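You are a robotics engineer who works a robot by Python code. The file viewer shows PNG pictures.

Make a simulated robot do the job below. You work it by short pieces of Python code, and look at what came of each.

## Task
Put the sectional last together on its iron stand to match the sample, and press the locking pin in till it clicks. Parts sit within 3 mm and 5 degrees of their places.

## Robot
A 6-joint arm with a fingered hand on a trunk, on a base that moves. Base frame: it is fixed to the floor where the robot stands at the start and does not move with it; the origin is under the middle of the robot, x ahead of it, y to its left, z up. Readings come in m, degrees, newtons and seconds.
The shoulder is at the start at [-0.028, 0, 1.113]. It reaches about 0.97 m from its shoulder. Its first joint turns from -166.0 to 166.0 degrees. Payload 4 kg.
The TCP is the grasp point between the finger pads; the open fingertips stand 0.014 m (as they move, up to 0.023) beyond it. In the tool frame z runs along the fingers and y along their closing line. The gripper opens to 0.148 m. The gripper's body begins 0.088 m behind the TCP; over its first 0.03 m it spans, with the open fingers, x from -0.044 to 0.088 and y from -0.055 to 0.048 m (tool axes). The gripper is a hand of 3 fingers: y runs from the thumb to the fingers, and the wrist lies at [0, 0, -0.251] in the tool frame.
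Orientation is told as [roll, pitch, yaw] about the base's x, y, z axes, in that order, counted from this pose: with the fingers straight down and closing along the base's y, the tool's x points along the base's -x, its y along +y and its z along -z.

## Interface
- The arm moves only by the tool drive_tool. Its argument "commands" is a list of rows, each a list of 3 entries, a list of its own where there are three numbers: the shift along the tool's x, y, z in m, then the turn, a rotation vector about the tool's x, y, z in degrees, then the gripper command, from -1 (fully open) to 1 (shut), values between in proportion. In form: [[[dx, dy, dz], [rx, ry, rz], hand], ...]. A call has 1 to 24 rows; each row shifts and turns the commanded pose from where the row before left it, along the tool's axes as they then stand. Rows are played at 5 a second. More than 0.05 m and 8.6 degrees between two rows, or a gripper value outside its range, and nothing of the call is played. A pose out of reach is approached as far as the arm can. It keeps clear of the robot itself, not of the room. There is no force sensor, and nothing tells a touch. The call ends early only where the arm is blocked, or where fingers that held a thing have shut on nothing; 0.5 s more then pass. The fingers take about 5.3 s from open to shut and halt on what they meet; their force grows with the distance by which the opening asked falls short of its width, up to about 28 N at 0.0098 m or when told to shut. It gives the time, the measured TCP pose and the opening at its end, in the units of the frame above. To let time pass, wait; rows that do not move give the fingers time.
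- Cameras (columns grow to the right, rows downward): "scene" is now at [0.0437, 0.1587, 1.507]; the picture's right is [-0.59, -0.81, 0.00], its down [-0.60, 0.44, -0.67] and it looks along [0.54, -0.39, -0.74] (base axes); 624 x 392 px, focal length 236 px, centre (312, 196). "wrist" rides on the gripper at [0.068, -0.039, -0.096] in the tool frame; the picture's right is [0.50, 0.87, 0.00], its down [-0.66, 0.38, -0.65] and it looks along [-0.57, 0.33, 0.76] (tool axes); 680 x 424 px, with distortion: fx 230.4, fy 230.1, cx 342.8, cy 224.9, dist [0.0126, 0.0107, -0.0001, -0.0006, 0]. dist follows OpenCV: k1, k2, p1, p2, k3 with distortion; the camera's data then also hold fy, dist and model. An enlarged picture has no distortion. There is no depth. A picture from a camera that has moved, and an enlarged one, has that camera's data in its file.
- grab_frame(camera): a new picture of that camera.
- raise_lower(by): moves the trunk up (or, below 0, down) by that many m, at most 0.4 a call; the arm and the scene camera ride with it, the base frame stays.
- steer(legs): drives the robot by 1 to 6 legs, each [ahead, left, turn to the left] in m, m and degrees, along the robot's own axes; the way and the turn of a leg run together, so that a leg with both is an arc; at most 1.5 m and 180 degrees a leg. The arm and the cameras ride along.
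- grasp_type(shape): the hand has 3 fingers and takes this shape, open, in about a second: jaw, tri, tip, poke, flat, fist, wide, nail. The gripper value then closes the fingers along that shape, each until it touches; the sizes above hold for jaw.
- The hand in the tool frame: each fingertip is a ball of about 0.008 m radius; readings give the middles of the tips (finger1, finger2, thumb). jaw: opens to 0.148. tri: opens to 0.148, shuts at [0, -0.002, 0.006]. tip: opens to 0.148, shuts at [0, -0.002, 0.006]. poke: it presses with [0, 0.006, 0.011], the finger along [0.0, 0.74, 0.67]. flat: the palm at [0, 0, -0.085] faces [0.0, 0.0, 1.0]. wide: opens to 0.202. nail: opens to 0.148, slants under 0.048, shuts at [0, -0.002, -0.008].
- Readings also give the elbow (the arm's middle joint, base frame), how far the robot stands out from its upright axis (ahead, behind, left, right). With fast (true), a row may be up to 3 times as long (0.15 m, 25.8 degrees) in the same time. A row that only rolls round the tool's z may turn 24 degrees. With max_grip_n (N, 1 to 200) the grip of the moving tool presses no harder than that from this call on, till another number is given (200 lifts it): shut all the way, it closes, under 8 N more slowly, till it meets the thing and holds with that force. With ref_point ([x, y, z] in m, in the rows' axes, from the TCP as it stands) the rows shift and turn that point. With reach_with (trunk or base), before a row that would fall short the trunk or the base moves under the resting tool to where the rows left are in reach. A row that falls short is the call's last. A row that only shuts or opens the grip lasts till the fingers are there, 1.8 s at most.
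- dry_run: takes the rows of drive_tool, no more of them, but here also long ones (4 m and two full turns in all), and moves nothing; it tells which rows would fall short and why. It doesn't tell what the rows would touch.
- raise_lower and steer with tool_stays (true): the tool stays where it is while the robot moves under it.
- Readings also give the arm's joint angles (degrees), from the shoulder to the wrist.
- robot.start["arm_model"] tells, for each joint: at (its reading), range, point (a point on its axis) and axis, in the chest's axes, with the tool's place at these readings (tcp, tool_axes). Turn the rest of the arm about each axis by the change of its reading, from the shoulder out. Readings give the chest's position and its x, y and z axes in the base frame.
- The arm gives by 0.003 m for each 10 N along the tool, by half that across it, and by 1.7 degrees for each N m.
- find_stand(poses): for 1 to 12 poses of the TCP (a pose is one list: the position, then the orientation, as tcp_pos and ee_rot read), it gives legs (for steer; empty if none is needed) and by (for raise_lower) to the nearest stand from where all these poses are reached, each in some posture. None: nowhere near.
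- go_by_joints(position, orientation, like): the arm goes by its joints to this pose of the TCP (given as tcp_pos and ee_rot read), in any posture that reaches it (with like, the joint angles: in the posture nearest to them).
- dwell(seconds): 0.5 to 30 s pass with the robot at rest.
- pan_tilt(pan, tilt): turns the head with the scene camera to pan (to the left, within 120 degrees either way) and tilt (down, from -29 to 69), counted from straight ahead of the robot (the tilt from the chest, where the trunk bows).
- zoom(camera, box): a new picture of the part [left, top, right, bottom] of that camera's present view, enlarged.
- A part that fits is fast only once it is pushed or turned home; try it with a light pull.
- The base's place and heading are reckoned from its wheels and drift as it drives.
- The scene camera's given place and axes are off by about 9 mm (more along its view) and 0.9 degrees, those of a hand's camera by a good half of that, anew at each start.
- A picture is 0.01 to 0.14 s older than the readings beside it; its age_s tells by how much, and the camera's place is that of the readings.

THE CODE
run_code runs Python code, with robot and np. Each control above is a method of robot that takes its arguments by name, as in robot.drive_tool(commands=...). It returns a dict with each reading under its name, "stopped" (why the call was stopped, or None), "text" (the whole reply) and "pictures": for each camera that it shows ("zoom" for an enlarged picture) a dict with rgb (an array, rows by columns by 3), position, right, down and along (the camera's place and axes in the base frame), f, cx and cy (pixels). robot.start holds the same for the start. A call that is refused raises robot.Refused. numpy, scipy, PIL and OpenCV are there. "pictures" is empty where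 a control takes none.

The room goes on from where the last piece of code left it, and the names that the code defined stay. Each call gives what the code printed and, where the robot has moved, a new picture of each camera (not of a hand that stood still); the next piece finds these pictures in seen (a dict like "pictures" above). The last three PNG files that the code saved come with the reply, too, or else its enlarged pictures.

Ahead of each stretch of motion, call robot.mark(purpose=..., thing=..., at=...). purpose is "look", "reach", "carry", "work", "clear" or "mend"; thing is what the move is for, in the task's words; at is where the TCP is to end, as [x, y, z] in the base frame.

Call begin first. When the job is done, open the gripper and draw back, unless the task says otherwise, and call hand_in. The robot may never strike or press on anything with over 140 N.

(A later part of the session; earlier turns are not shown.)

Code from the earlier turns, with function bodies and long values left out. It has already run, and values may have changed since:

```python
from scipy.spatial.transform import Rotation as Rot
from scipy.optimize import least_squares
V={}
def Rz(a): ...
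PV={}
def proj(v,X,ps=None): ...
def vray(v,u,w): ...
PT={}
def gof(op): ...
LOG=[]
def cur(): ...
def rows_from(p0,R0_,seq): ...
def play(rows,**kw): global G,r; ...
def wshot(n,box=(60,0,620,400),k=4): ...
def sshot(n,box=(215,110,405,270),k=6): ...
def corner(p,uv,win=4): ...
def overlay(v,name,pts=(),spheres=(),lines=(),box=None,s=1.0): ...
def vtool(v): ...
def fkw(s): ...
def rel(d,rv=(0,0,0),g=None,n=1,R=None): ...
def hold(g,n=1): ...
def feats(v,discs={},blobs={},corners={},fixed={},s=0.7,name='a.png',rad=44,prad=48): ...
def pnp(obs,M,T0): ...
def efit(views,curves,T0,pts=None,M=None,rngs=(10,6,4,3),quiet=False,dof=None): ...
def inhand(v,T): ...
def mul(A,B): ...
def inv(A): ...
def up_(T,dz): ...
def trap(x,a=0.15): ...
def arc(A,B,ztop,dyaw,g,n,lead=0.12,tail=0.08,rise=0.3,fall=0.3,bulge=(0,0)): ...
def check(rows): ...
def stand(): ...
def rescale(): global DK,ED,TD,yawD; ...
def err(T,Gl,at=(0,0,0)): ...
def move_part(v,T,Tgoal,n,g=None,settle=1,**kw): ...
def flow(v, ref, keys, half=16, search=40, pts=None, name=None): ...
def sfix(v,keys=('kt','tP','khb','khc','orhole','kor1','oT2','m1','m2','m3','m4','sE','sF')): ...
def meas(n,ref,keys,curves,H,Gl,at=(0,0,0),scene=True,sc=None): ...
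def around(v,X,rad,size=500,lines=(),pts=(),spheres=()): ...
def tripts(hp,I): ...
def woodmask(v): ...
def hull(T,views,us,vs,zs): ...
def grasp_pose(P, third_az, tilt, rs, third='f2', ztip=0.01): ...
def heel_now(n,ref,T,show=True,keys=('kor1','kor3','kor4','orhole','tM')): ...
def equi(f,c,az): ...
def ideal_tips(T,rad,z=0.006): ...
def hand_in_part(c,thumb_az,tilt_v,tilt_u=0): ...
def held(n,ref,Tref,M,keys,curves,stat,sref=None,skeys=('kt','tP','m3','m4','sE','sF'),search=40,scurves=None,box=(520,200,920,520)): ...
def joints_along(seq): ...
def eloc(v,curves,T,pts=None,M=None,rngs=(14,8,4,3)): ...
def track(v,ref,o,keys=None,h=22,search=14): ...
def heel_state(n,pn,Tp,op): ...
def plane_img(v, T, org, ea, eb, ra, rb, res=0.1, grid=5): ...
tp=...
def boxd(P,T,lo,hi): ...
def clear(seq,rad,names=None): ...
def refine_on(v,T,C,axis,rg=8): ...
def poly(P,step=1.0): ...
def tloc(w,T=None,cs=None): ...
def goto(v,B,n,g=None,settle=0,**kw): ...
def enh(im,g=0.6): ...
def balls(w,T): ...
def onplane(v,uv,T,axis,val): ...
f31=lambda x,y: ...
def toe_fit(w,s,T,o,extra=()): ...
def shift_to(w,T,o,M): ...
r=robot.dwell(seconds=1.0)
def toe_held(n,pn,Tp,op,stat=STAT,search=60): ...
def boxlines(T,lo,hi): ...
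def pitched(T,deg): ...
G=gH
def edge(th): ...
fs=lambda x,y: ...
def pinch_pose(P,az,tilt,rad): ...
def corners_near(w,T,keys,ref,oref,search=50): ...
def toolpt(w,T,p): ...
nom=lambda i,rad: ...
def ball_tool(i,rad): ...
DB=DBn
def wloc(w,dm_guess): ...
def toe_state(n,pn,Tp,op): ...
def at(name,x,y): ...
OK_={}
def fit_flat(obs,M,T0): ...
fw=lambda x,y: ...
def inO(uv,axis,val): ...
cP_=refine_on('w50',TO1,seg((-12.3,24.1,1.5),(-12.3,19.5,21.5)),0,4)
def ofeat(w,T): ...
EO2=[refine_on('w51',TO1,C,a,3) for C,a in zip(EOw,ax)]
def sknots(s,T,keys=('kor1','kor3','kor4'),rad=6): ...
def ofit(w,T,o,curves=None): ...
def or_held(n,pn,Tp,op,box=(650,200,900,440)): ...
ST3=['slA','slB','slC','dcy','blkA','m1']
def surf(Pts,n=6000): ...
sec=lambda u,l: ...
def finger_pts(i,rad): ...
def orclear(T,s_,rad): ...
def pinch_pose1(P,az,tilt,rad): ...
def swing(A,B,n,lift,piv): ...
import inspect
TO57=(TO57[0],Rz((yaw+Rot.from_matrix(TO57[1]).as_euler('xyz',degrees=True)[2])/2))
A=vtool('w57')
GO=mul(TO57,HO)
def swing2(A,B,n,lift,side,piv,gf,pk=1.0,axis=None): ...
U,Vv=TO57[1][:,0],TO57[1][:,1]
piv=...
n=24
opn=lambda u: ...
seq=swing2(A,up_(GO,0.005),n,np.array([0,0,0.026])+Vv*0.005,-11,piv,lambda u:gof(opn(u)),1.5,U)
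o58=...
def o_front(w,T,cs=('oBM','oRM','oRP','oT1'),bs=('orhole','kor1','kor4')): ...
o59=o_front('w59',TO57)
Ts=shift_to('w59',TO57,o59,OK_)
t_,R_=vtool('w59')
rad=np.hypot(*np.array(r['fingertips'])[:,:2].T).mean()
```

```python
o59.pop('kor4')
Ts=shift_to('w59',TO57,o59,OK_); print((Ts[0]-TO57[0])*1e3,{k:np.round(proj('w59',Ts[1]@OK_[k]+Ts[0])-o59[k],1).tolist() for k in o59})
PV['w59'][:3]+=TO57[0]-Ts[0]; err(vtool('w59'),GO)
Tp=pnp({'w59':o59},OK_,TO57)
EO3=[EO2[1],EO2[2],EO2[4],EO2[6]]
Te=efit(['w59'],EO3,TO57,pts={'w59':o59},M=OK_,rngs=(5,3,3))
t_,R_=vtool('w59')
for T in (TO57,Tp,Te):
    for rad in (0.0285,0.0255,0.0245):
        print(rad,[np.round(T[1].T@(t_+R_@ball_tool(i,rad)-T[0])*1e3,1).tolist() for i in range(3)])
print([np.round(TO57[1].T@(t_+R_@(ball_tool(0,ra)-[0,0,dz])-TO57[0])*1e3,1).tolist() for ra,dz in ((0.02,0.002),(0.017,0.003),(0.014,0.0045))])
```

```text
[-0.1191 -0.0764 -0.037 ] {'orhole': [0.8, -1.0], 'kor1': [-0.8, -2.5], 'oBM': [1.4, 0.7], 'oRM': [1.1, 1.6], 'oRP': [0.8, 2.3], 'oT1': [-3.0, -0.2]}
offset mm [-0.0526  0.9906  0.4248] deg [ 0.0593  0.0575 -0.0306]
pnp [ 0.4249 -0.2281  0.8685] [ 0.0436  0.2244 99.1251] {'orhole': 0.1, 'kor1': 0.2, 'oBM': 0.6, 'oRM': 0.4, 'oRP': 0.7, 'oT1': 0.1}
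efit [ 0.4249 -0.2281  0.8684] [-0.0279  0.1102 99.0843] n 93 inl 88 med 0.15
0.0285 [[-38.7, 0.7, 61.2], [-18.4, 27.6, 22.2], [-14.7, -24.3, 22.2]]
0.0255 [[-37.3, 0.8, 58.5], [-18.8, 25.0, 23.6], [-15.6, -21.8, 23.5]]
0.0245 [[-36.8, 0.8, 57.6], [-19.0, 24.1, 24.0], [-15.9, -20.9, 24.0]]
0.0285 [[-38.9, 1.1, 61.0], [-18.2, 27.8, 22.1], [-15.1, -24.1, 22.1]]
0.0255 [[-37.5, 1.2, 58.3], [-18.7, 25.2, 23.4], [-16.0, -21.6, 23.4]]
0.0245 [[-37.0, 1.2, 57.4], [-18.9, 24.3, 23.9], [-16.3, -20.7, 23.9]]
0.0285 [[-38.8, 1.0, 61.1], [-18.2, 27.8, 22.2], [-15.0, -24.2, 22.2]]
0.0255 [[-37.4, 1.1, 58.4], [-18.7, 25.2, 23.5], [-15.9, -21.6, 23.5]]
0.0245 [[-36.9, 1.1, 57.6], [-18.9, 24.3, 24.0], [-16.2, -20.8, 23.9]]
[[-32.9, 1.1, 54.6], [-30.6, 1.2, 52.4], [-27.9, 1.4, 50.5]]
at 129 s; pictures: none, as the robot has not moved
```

```python
d=-U*0.0009+np.array([0,0,-0.0007])
play(rel(d,n=1)+hold(G,1)+hold(gof(0.030),6),max_grip_n=9)
def or_held2(n,pn,Tp,op,box=(680,180,930,450),sb=(215,110,405,270)):
    w,wp,s='w%d'%n,'w%d'%pn,'s%d'%n; wshot(w); sshot(s,sb); PV[w]=PV[wp].copy()
    try: sfix(s,('m3','m4','sE','sF'))
    except Exception as e: print('sfix',e)
    o=track(w,wp,op,search=60); T0=mul(vtool(w),mul(inv(vtool(wp)),Tp)); T=pnp({w:o},OK_,T0) if len(o)>=4 else shift_to(w,T0,o,OK_)
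    T=efit([w],EO3,T,pts={w:o},M=OK_,rngs=(5,3,3)); inhand(w,T); print(np.round(balls(w,T)-[0,0,28.3],1))
    overlay(w,'b.png',pts=[T[1]@p+T[0] for p in OK_.values()],lines=[C@T[1].T+T[0] for C in EO3],box=(400,450,1600,1450),s=1.1); overlay(s,'c.png',pts=[T[1]@p+T[0] for p in OK_.values()],box=box,s=3); return T,o
inhand('w59',Te)
TO60,o60=or_held2(60,59,Te,o59)
```

```text
t 131.4 tcp [0.4268, -0.2485, 0.9087] [42.3, 50.4, 153.6] open 0.0289 stopped None 
 tips [[0.0151, 0.0085, 0.0038], [-0.0188, 0.0097, 0.0047], [-0.0002, -0.0198, 0.0045]] radii [17.3 21.2 19.8] 
 q [27.1, 40.7, 0.0, 110.7, 130.2, 49.0, -97.9] chest [0.5705, 0.4172, 1.1176] {"joints allow a turn about the tool's z of": [270.0, -70.0]}
in hand [-34.4539 -23.6804   5.5255] [  8.9194 -61.4507 -39.2273]
s60 loc [-0.1081 -0.0259 -0.0499] [0.0001 0.0253 0.0321] {'m3': 0.5, 'm4': 0.3, 'sE': 0.1, 'sF': 0.1}
lost oBM 0.6307458
lost oRM 0.5343761
lost oT1 0.6769055
{'orhole': [-1.2, -22.2], 'kor1': [-47.6, -1.9], 'oRP': [-38.2, -50.6]}
efit [ 0.4328 -0.2244  0.8719] [  0.3674  -0.9344 100.4065] n 24 inl 14 med 0.56
in hand [-28.3326 -29.5146   0.517 ] [  6.7836 -62.6309 -36.4048]
[[-34.4  10.2  48.2]
 [-20.6  29.4  21. ]
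 [-20.   -8.1  22.3]]
at 131 s; pictures: scene, wrist, b.png, c.png
```

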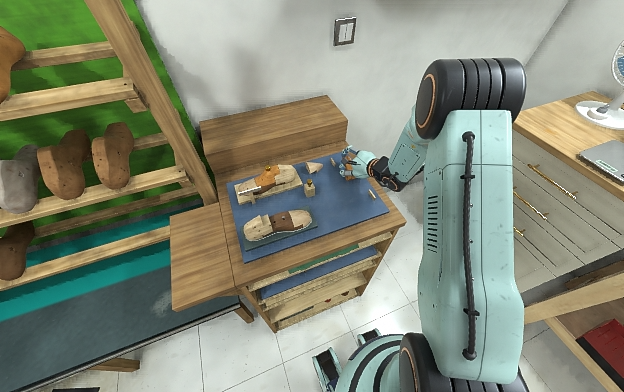

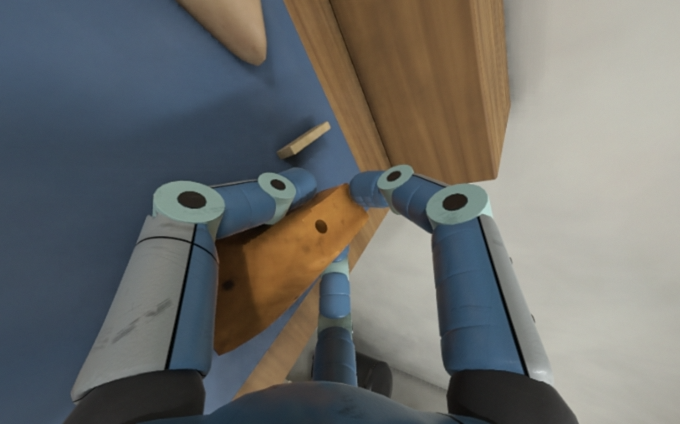

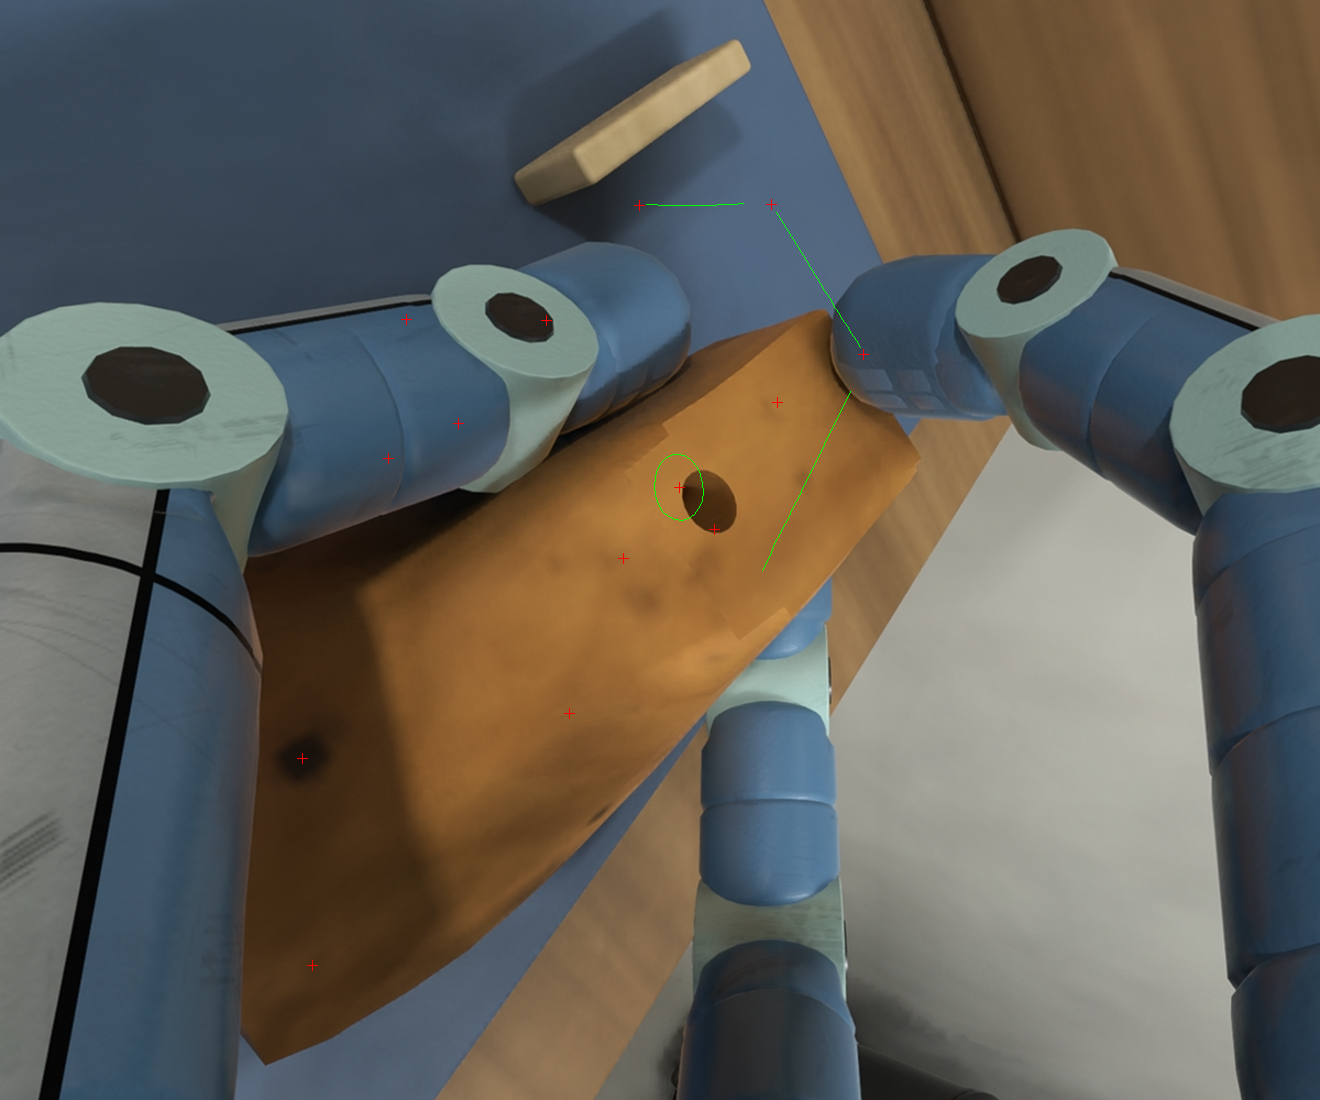

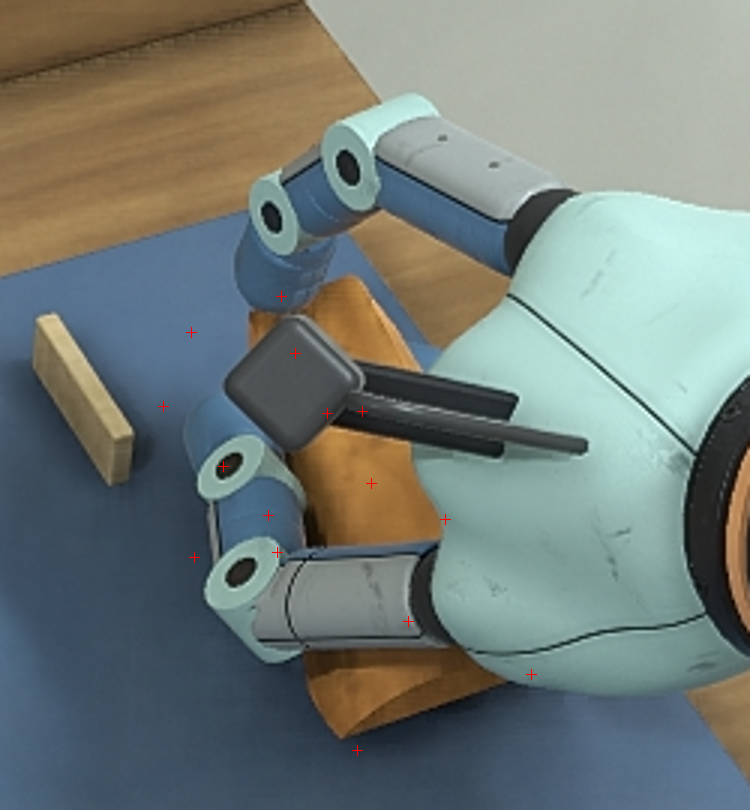

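```python
o60=feats('w60',blobs={'orhole':(1044.5,905.5),'kor1':(673.6,1138)},corners={'oT1':(642.7,1417),'oRP':(1236,865)},fixed={'oRM':(1151,732),'kor2':(945,1191)},s=1.0)
TO60=pnp({'w60':o60},OK_,Te); inhand('w60',TO60); err(TO60,TO57)
print('rot in own axes',np.degrees(Rot.from_matrix(TO57[1].T@TO60[1]).as_rotvec()))
print(np.round(balls('w60',TO60)-[0,0,28.3],1)); print(np.round(balls('w60',TO57)-[0,0,28.3],1))
print({k:round(float((TO60[1]@OK_[k]+TO60[0])[2]-0.8683)*1e3,1) for k in OK_})
T=TO60;w='w60';s='s60'
overlay(w,'b.png',pts=[T[1]@p+T[0] for p in OK_.values()],lines=[C@T[1].T+T[0] for C in EO2],box=(400,450,1600,1450),s=1.1); overlay(s,'c.png',pts=[T[1]@p+T[0] for p in OK_.values()],box=(680,180,930,450),s=3)
```

```text
pnp [ 0.4178 -0.2218  0.8756] [18.6207 -3.2233 80.0586] {'orhole': 0.1, 'kor1': 0.1, 'oT1': 0.1, 'oRP': 1.2, 'oRM': 0.8, 'kor2': 0.7}
in hand [-34.7561 -17.1601  -6.5984] [ 58.4328 -56.3986 -75.578 ]
offset mm [-7.0545  6.3245  7.2043] deg [  3.4339  18.6514 -17.804 ]
rot in own axes [ 17.9331  -6.1702 -17.804 ]
[[-33.9  -2.5  49.4]
 [-28.8  10.7  16.2]
 [-15.1 -22.4  27.7]]
[[-33.    0.4  51.2]
 [-19.4  20.2  24.3]
 [-17.5 -17.3  25.4]]
{'oRP': 47.9, 'oRM': 40.9, 'oBP': 32.7, 'oBM': 22.3, 'oNP': 34.4, 'oNM': 23.9, 'oCP': 14.6, 'orhole': 46.3, 'oT1': 16.8, 'oT2': 3.5, 'kor1': 22.4, 'kor2': 27.3, 'kor3': 20.2, 'kor4': 24.7, 'oCM': 0.5}
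at 131 s; pictures: a.png, b.png, c.png
```

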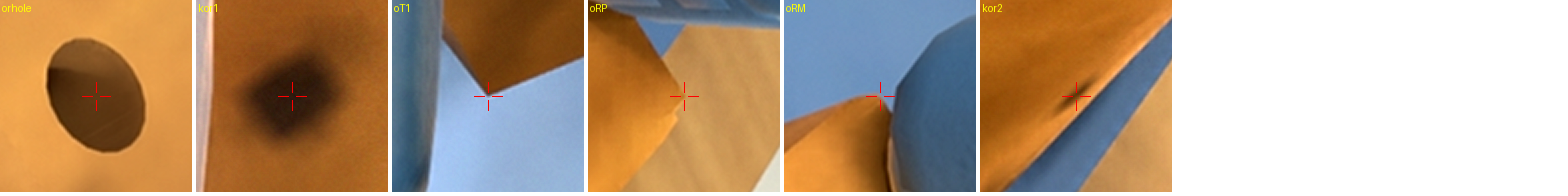

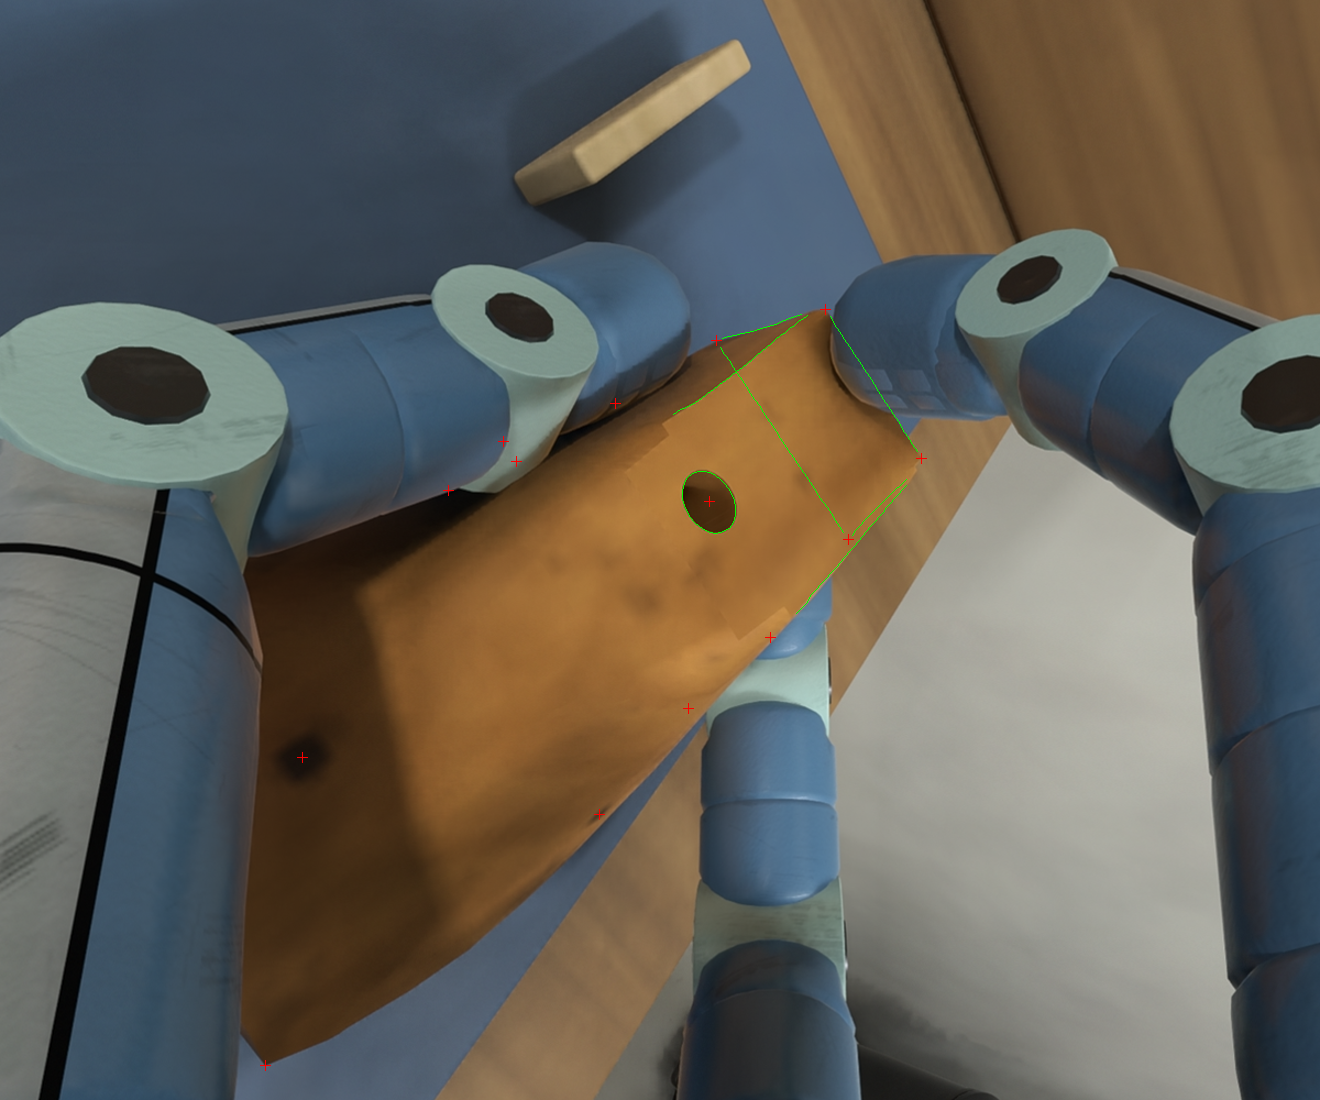

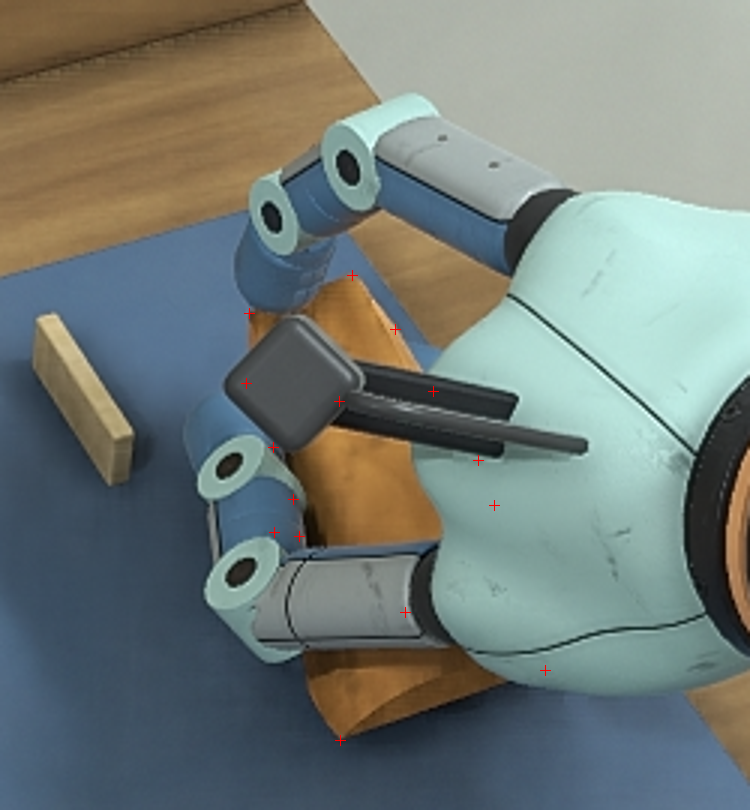

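```python
print({k:np.round(PT[k],4) for k in ST3}); print({k:np.round(proj('w59',PT[k])) for k in ST3})
ks=['slA','slB','slC','dcy']
P2={k:PT[k] for k in ks}
uv=corner(V['w59'],(600+1043/1.6,550+397/1.6)); P2['mc']=onplane('w59',uv,0.8683); print(P2['mc'],PT['m1'])
for w in ('w58','w60'):
    old=PV[w].copy()
    o=flow(w,'w59',list(P2),pts=P2)
    f=lambda x:np.concatenate([proj(w,P2[k]+x)-o[k] for k in o]); s=least_squares(f,np.zeros(3),x_scale=1e-3); print(w,s.x*1e3,np.round(s.fun,1))
    if w=='w60': PV[w][:3]-=s.x
err(vtool('w60'),vtool('w59'))
t_,R_=vtool('w60')
for rad in (0.0272,0.0253,0.021):
    print(rad,[np.round(Te[1].T@(t_+R_@ball_tool(i,rad)-Te[0])*1e3,1).tolist() for i in range(3)])
print(np.round(cP_*1e3,1))
TO60=pnp({'w60':o60},OK_,TO60)
print({k:round(float((TO60[1]@OK_[k]+TO60[0])[2]-0.8683)*1e3,1) for k in OK_})
tp=np.array(r['fingertips'])+np.array(DB)
overlay('w60','b.png',spheres=[(t_+R_@p,0.0088) for p in tp],box=(600,550,1500,1250),s=1.6)
for L in LOG[-14:]: print(L['clock'],L['opening'],np.round(np.hypot(*np.array(L['fingertips'])[:,:2].T)*1e3,1),np.array(L['fingertips'])[:,2])
```

```text
{'slA': array([ 0.4617, -0.2607,  0.883 ]), 'slB': array([ 0.457 , -0.2613,  0.883 ]), 'slC': array([ 0.4576, -0.2616,  0.8684]), 'dcy': array([ 0.5082, -0.2733,  0.874 ]), 'blkA': array([ 0.578 , -0.1564,  0.868 ]), 'm1': array([ 0.365 , -0.0156,  0.8674])}
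{'slA': array([928., 584.]), 'slB': array([947., 613.]), 'slC': array([888., 631.]), 'dcy': array([776., 241.]), 'blkA': array([-3766., -1777.]), 'm1': array([-2909.,  6565.])}
Traceback (most recent call last):
  File "code149", line 5, in <module>
    uv=corner(V['w59'],(600+1043/1.6,550+397/1.6)); P2['mc']=onplane('w59',uv,0.8683); print(P2['mc'],PT['m1'])
                                                             ~~~~~~~^^^^^^^^^^^^^^^^^
TypeError: onplane() missing 2 required positional arguments: 'axis' and 'val'
at 131 s; pictures: none, as the robot has not moved
```

```python
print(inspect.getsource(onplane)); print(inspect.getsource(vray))
o_,d_=vray('w59',uv); P2['mc']=o_+d_*(0.8683-o_[2])/d_[2]; print(P2['mc'])
for w in ('w58','w60'):
    o=flow(w,'w59',list(P2),pts=P2)
    f=lambda x:np.concatenate([proj(w,P2[k]+x)-o[k] for k in o]); s=least_squares(f,np.zeros(3),x_scale=1e-3); print(w,s.x*1e3,np.round(s.fun,1))
    if w=='w60': PV[w][:3]-=s.x
err(vtool('w60'),vtool('w59'))
t_,R_=vtool('w60')
for rad in (0.0272,0.0253,0.021):
    print(rad,[np.round(Te[1].T@(t_+R_@ball_tool(i,rad)-Te[0])*1e3,1).tolist() for i in range(3)])
print(np.round(cP_*1e3,1).tolist())
TO60=pnp({'w60':o60},OK_,TO60)
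print({k:round(float((TO60[1]@OK_[k]+TO60[0])[2]-0.8683)*1e3,1) for k in OK_})
tp=np.array(r['fingertips'])+np.array(DB)
overlay('w60','b.png',spheres=[(t_+R_@p,0.0088) for p in tp],box=(600,550,1500,1250),s=1.6)
for L in LOG: print(L['clock'],L['opening'],np.round(np.hypot(*np.array(L['fingertips'])[:,:2].T)*1e3,1),np.array(L['fingertips'])[:,2]*1e3)
```

```text
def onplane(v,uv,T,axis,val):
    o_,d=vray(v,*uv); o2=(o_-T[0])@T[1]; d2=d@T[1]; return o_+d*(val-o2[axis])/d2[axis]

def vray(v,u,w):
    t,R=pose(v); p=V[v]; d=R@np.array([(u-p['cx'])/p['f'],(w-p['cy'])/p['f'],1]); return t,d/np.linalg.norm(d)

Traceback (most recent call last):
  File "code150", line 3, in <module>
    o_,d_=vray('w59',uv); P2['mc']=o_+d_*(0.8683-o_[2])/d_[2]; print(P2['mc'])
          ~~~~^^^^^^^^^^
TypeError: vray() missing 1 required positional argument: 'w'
at 131 s; pictures: none, as the robot has not moved
```

```python
o_,d_=vray('w59',*uv); P2['mc']=o_+d_*(0.8683-o_[2])/d_[2]; print(P2['mc'])
for w in ('w58','w60'):
    o=flow(w,'w59',list(P2),pts=P2)
    f=lambda x:np.concatenate([proj(w,P2[k]+x)-o[k] for k in o]); s=least_squares(f,np.zeros(3),x_scale=1e-3); print(w,s.x*1e3,np.round(s.fun,1))
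    if w=='w60': PV[w][:3]-=s.x
err(vtool('w60'),vtool('w59'))
t_,R_=vtool('w60')
for rad in (0.0272,0.0253,0.021):
    print(rad,[np.round(Te[1].T@(t_+R_@ball_tool(i,rad)-Te[0])*1e3,1).tolist() for i in range(3)])
print(np.round(cP_*1e3,1).tolist())
TO60=pnp({'w60':o60},OK_,TO60)
print({k:round(float((TO60[1]@OK_[k]+TO60[0])[2]-0.8683)*1e3,1) for k in OK_})
tp=np.array(r['fingertips'])+np.array(DB)
overlay('w60','b.png',spheres=[(t_+R_@p,0.0088) for p in tp],box=(600,550,1500,1250),s=1.6)
for L in LOG: print(L['clock'],L['opening'],np.round(np.hypot(*np.array(L['fingertips'])[:,:2].T)*1e3,1),np.array(L['fingertips'])[:,2]*1e3)
```

```text
[ 0.3835 -0.3329  0.8683]
lost slC 0.68
w58 [-0.2597 -0.3483  0.1078] [-0.5 -0.2 -0.9  0.5  0.7  0.1  1.1 -0.6]
lost slC 0.71
lost mc 0.51
w60 [0.2577 0.8377 0.6571] [-0.9  0.8 -1.   0.1  1.8 -0.8]
offset mm [ 0.5582 -2.2494 -1.7684] deg [ 0.0433  0.0565 -0.1465]
0.0272 [[-40.5, 0.9, 58.1], [-20.6, 26.5, 21.0], [-17.7, -23.3, 20.9]]
0.0253 [[-39.6, 0.9, 56.5], [-21.0, 24.8, 21.9], [-18.3, -21.6, 21.8]]
0.021 [[-37.6, 1.1, 52.7], [-21.7, 21.1, 23.8], [-19.6, -18.0, 23.6]]
[[-12.3, 23.9, 1.4], [-12.3, 23.8, 2.5], [-12.3, 23.6, 3.6], [-12.3, 23.4, 4.7], [-12.3, 23.3, 5.8], [-12.3, 23.1, 6.9], [-12.3, 22.9, 7.9], [-12.3, 22.7, 9.0], [-12.3, 22.5, 10.1], [-12.3, 22.2, 11.1], [-12.3, 21.9, 12.1], [-12.3, 21.7, 13.2], [-12.3, 21.4, 14.2], [-12.3, 21.1, 15.3], [-12.3, 20.9, 16.3], [-12.3, 20.6, 17.4], [-12.3, 20.4, 18.4], [-12.3, 20.1, 19.4], [-12.3, 19.8, 20.5], [-12.3, 19.6, 21.5]]
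pnp [ 0.4176 -0.2227  0.8749] [18.6207 -3.2233 80.0586] {'orhole': 0.1, 'kor1': 0.1, 'oT1': 0.1, 'oRP': 1.2, 'oRM': 0.8, 'kor2': 0.7}
{'oRP': 47.3, 'oRM': 40.3, 'oBP': 32.0, 'oBM': 21.7, 'oNP': 33.8, 'oNM': 23.2, 'oCP': 14.0, 'orhole': 45.6, 'oT1': 16.2, 'oT2': 2.8, 'kor1': 21.7, 'kor2': 26.7, 'kor3': 19.5, 'kor4': 24.1, 'oCM': -0.1}
14.6 0.092 [52.4 52.5 54.8] [6.  6.  6.1]
16.3 0.092 [54.  54.5 54.8] [5.8 5.3 6.1]
17.8 0.0854 [49.4 50.8 50.9] [6.  6.5 6. ]
18.9 0.0796 [45.1 45.8 50.5] [7.1 6.2 5.9]
20.0 0.0807 [49.8 48.3 48.4] [6.2 6.5 5.4]
21.5 0.065 [41.3 34.1 41.6] [5.6 5.2 4.6]
22.8 0.0645 [41.3 33.6 41.6] [5.6 4.6 4.6]
28.1 0.0642 [41.5 33.1 41.6] [4.9 4.5 4.6]
30.1 0.064 [41.4 34.1 41.6] [5.4 6.4 4.6]
31.4 0.064 [41.4 34.1 41.6] [5.4 6.4 4.6]
32.5 0.0644 [41.4 34.1 41.6] [5.4 6.4 4.6]
33.8 0.0636 [41.4 34.1 41.1] [5.4 6.4 5.2]
34.9 0.0812 [48.2 48.6 48.6] [6.7 5.9 6.8]
38.4 0.0804 [48.2 48.6 47.6] [6.7 5.9 5.6]
39.8 0.0804 [48.2 48.6 47.6] [6.7 5.9 5.6]
41.9 0.0455 [30.7 19.8 27.5] [4.4 1.5 3.6]
43.2 0.0413 [27.3 13.8 25. ] [4.5 0.4 3.7]
44.3 0.039 [27.8 13.8 24. ] [4.4 0.4 4.6]
45.7 0.0717 [43.7 43.3 43.9] [6.1 6.  5.5]
47.2 0.0718 [43.7 43.3 43.9] [6.1 6.  5.5]
48.7 0.0436 [29.7 25.  29.8] [4.8 5.1 6.1]
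50.7 0.0446 [29.4 30.1 31.6] [6.6 6.  6.6]
53.5 0.0773 [46.4 46.7 47.4] [5.4 5.8 6.3]
54.4 0.057 [38.2 38.3 36.1] [6.6 6.3 5.8]
55.1 0.0506 [27.1 30.5 33.6] [3.7 3.5 6.5]
55.5 0.051 [26.4 29.3 35.4] [3.5 4.  5.9]
56.2 0.0512 [25.4 28.4 36.2] [4.2 3.9 6.2]
57.4 0.0514 [26.5 28.5 36.2] [4.1 3.6 6.2]
62.7 0.0516 [27.  28.5 36.2] [4.  3.6 6.2]
65.0 0.0516 [27.  28.5 36.2] [4.  3.6 6.2]
66.0 0.0516 [27.  28.5 36.2] [4.  3.6 6.2]
67.2 0.0516 [27.  28.5 36.2] [4.  3.6 6.2]
68.3 0.0516 [27.6 28.5 36.2] [3.5 3.6 6.2]
69.5 0.0823 [48.4 48.8 48.8] [6.6 5.9 6. ]
73.6 0.0822 [48.4 48.8 48.8] [6.6 5.9 6. ]
74.7 0.0822 [48.4 48.8 48.8] [6.6 5.9 6. ]
76.6 0.0617 [39.4 33.2 39.3] [5.4 4.9 6.3]
77.7 0.0603 [39.  30.3 39.3] [6.8 3.4 6.3]
79.6 0.051 [32.5 32.1 34.3] [5.8 5.3 5.7]
83.3 0.0845 [49.5 49.2 49.8] [6.2 6.  5.7]
86.2 0.0893 [51.5 53.1 52.4] [5.7 6.7 5.4]
87.6 0.0729 [43.7 43.6 43.6] [5.9 6.  5.6]
90.1 0.0604 [36.3 36.3 38.2] [5.6 4.8 6.3]
92.1 0.0781 [46.2 45.9 46.7] [4.3 5.6 5.8]
92.9 0.0721 [43.9 44.2 43.9] [5.3 6.2 5.6]
95.2 0.0592 [40.3 27.3 38.9] [6.8 2.5 5.8]
96.0 0.0595 [39.2 27.3 38.9] [6.3 2.5 5.8]
100.7 0.0598 [39.3 27.3 38.9] [5.5 2.5 5.8]
101.7 0.0598 [39.3 27.3 38.9] [5.5 2.5 5.8]
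103.0 0.0598 [39.3 27.3 38.9] [5.5 2.5 5.8]
103.8 0.0599 [39.2 27.3 38.9] [5.8 2.5 5.8]
104.9 0.074 [46.7 43.8 46.5] [5.8 5.7 5.9]
109.6 0.0555 [34.3 34.9 35. ] [4.9 5.  5.2]
111.4 0.0625 [38.1 39.1 38.9] [7.1 5.9 5.8]
114.2 0.0457 [28.  24.3 30.8] [3.7 4.3 4.9]
115.4 0.0427 [27.8 20.2 31. ] [3.9 3.8 4.8]
117.0 0.0506 [32.3 31.1 32.9] [5.2 5.  5.5]
119.7 0.0348 [25.3 16.3 25.3] [5.  4.4 4.8]
120.6 0.0342 [25.  14.2 24.8] [5.6 1.4 5.4]
122.5 0.0569 [36.4 34.2 35.6] [5.1 5.6 5.4]
127.7 0.0592 [38.3 38.2 37.3] [6.2 6.8 6. ]
128.8 0.0411 [27.9 27.9 29.1] [5.6 6.2 5.9]
131.4 0.0289 [17.3 21.2 19.8] [3.8 4.7 4.5]
at 131 s; pictures: b.png
```

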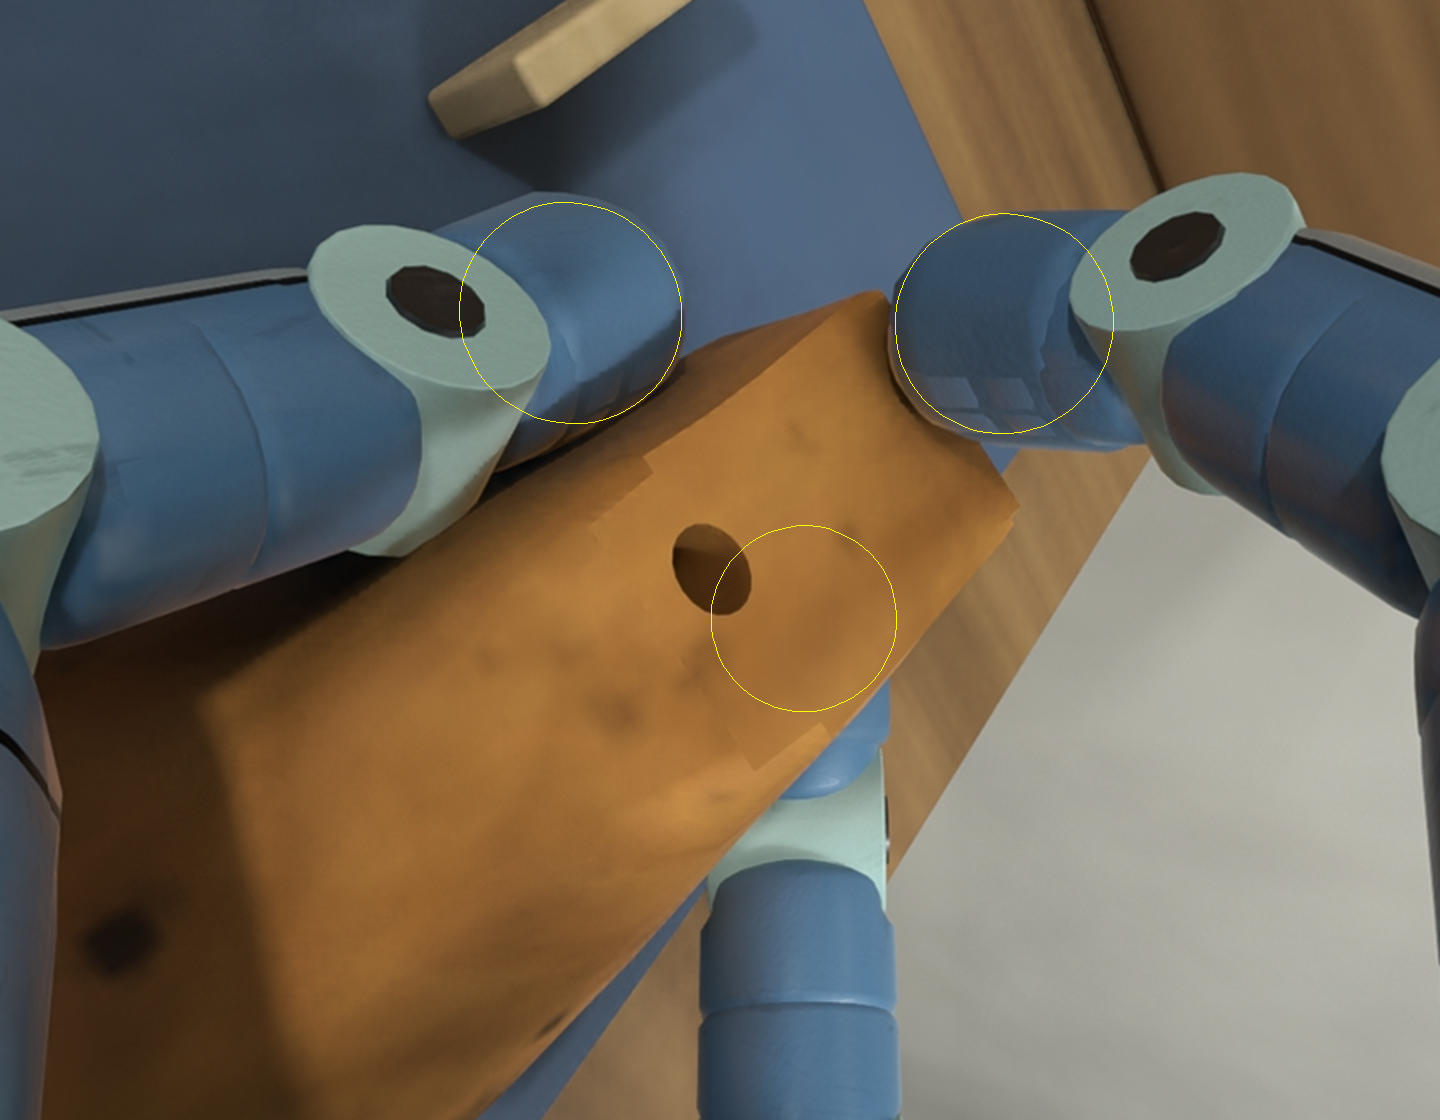

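```python
robot.mark(purpose='mend',thing='orange instep piece of the last',at=[float(a) for a in cur()[0]])
play(hold(gof(0.066),1)+hold(gof(0.066),1),max_grip_n=7)
wshot('w61'); sshot('s61'); sfix('s61',('m3','m4','sE','sF')); PV['w61']=PV['w60'].copy()
Rg=Rz(80.5); Tg=(TO60[0]+TO60[1]@OK_['oCM']-Rg@OK_['oCM'],Rg); Tg[0][2]=0.8684
overlay('w61','b.png',pts=[Tg[1]@p+Tg[0] for p in OK_.values()],lines=[C@Tg[1].T+Tg[0] for C in EO2],s=0.7)
overlay('s61','c.png',pts=[Tg[1]@p+Tg[0] for p in OK_.values()],box=(680,180,930,450),s=3)
```

```text
t 132.7 tcp [0.4268, -0.2485, 0.9087] [42.2, 50.4, 153.5] open 0.0668 stopped None 
 tips [[0.0354, 0.0209, 0.0054], [-0.0369, 0.0208, 0.0061], [0.0002, -0.0391, 0.0062]] radii [41.1 42.4 39.1] 
 q [27.1, 40.6, 0.0, 110.7, 130.2, 49.0, -97.9] chest [0.5705, 0.4172, 1.1176] {"joints allow a turn about the tool's z of": [270.0, -70.0]}
s61 loc [-0.083  -0.017  -0.0275] [-0.003   0.0199  0.0334] {'m3': 0.4, 'm4': 0.3, 'sE': 0.1, 'sF': 0.0}
at 133 s; pictures: scene, wrist, b.png, c.png
```

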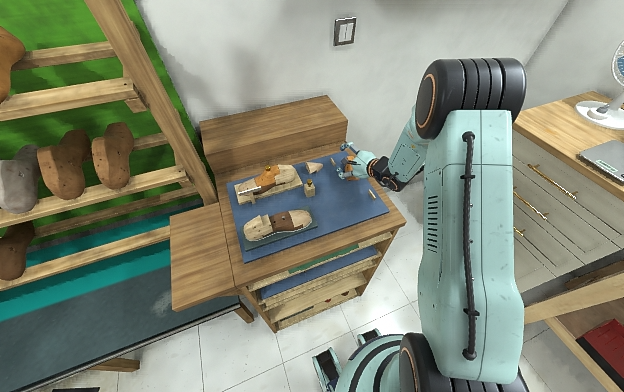

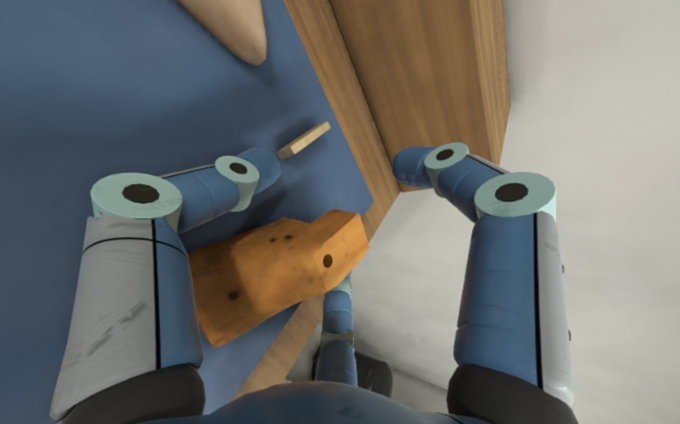

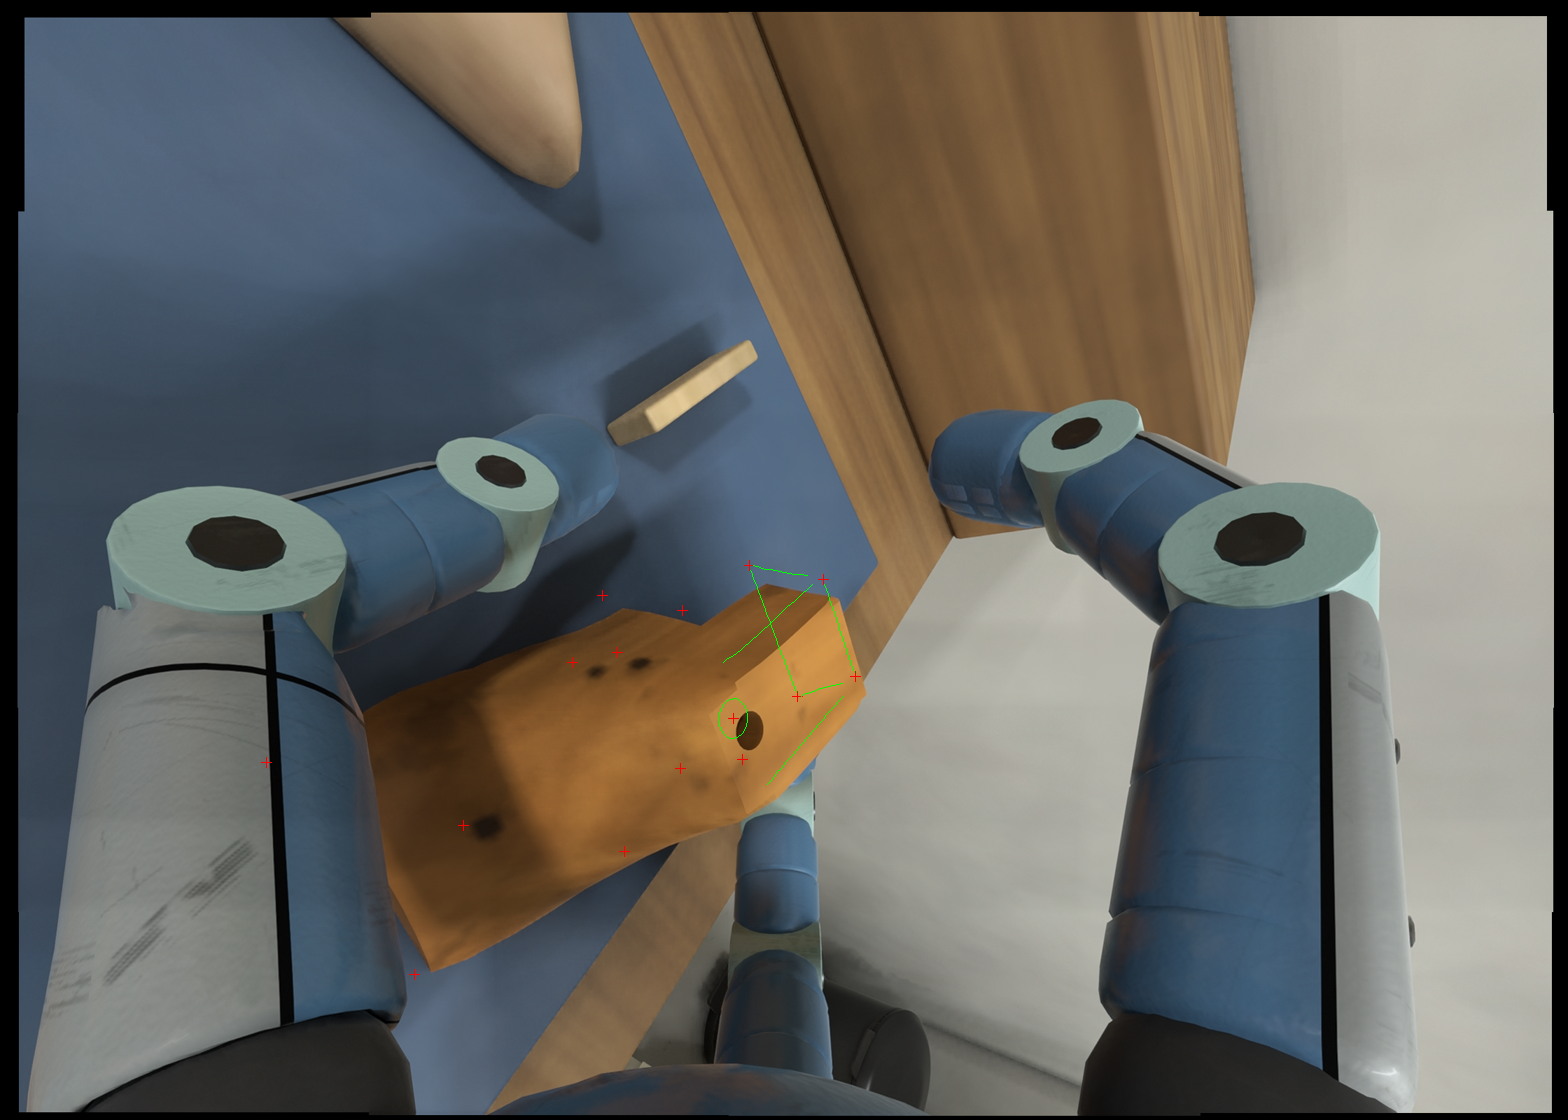

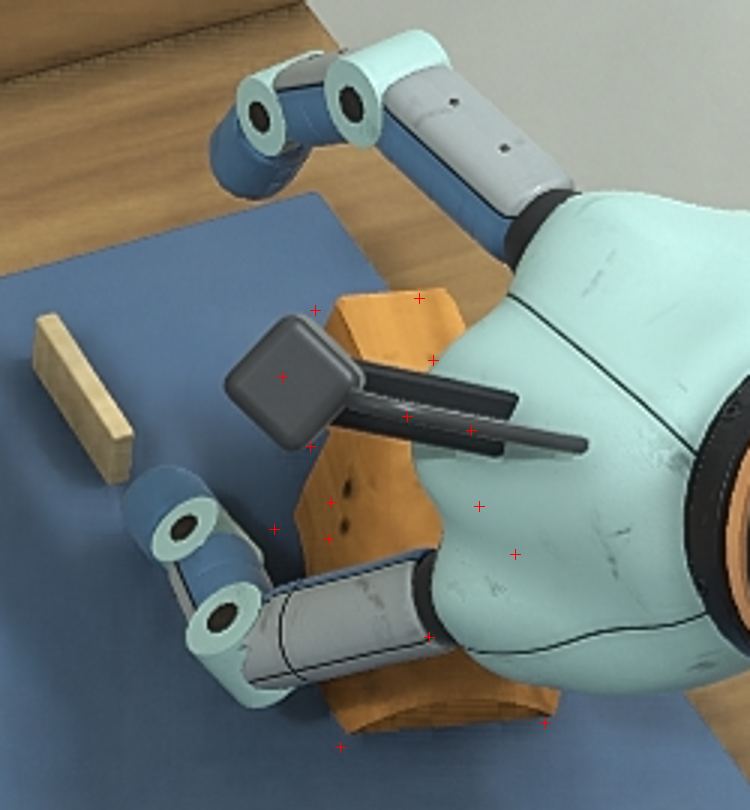

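```python
o61=feats('w61',blobs={'orhole':(750,730),'kor1':(486,826),'kor4':(640,663),'kor3':(596,672)},corners={'oBM':(766,584),'oRM':(838,600),'oRP':(866,692),'oNM':(702,625),'oT1':(432,972),'oCM':(623,608)})
TO61=pnp({'w61':o61},OK_,Tg)
print({k:round(float((TO61[1]@OK_[k]+TO61[0])[2]-0.8683)*1e3,1) for k in OK_})
print(np.round(balls('w61',TO61)-[0,0,28.3],1)); print(orclear(TO61,vtool('w61'),0.041))
T=TO61
overlay('s61','c.png',pts=[T[1]@p+T[0] for p in OK_.values()],box=(680,180,930,450),s=3)
```

```text
pnp [ 0.412  -0.2244  0.8679] [-0.0427  0.2886 78.1955] {'orhole': 0.2, 'kor1': 0.2, 'kor4': 0.5, 'kor3': 0.3, 'oBM': 1.0, 'oRM': 0.7, 'oRP': 0.6, 'oNM': 1.5, 'oT1': 0.1, 'oCM': 0.5}
{'oRP': 40.9, 'oRM': 40.9, 'oBP': 22.9, 'oBM': 22.9, 'oNP': 22.6, 'oNM': 22.9, 'oCP': -0.1, 'orhole': 40.8, 'oT1': -0.5, 'oT2': -0.3, 'kor1': 13.8, 'kor2': 12.2, 'kor3': 18.0, 'kor4': 22.7, 'oCM': -0.0}
[[-45.1 -29.   71.1]
 [-31.8  17.2  14.2]
 [ -2.5 -49.8  16.5]]
[np.float64(28.2), np.float64(-1.0), np.float64(23.1)]
at 133 s; pictures: a.png, c.png
```

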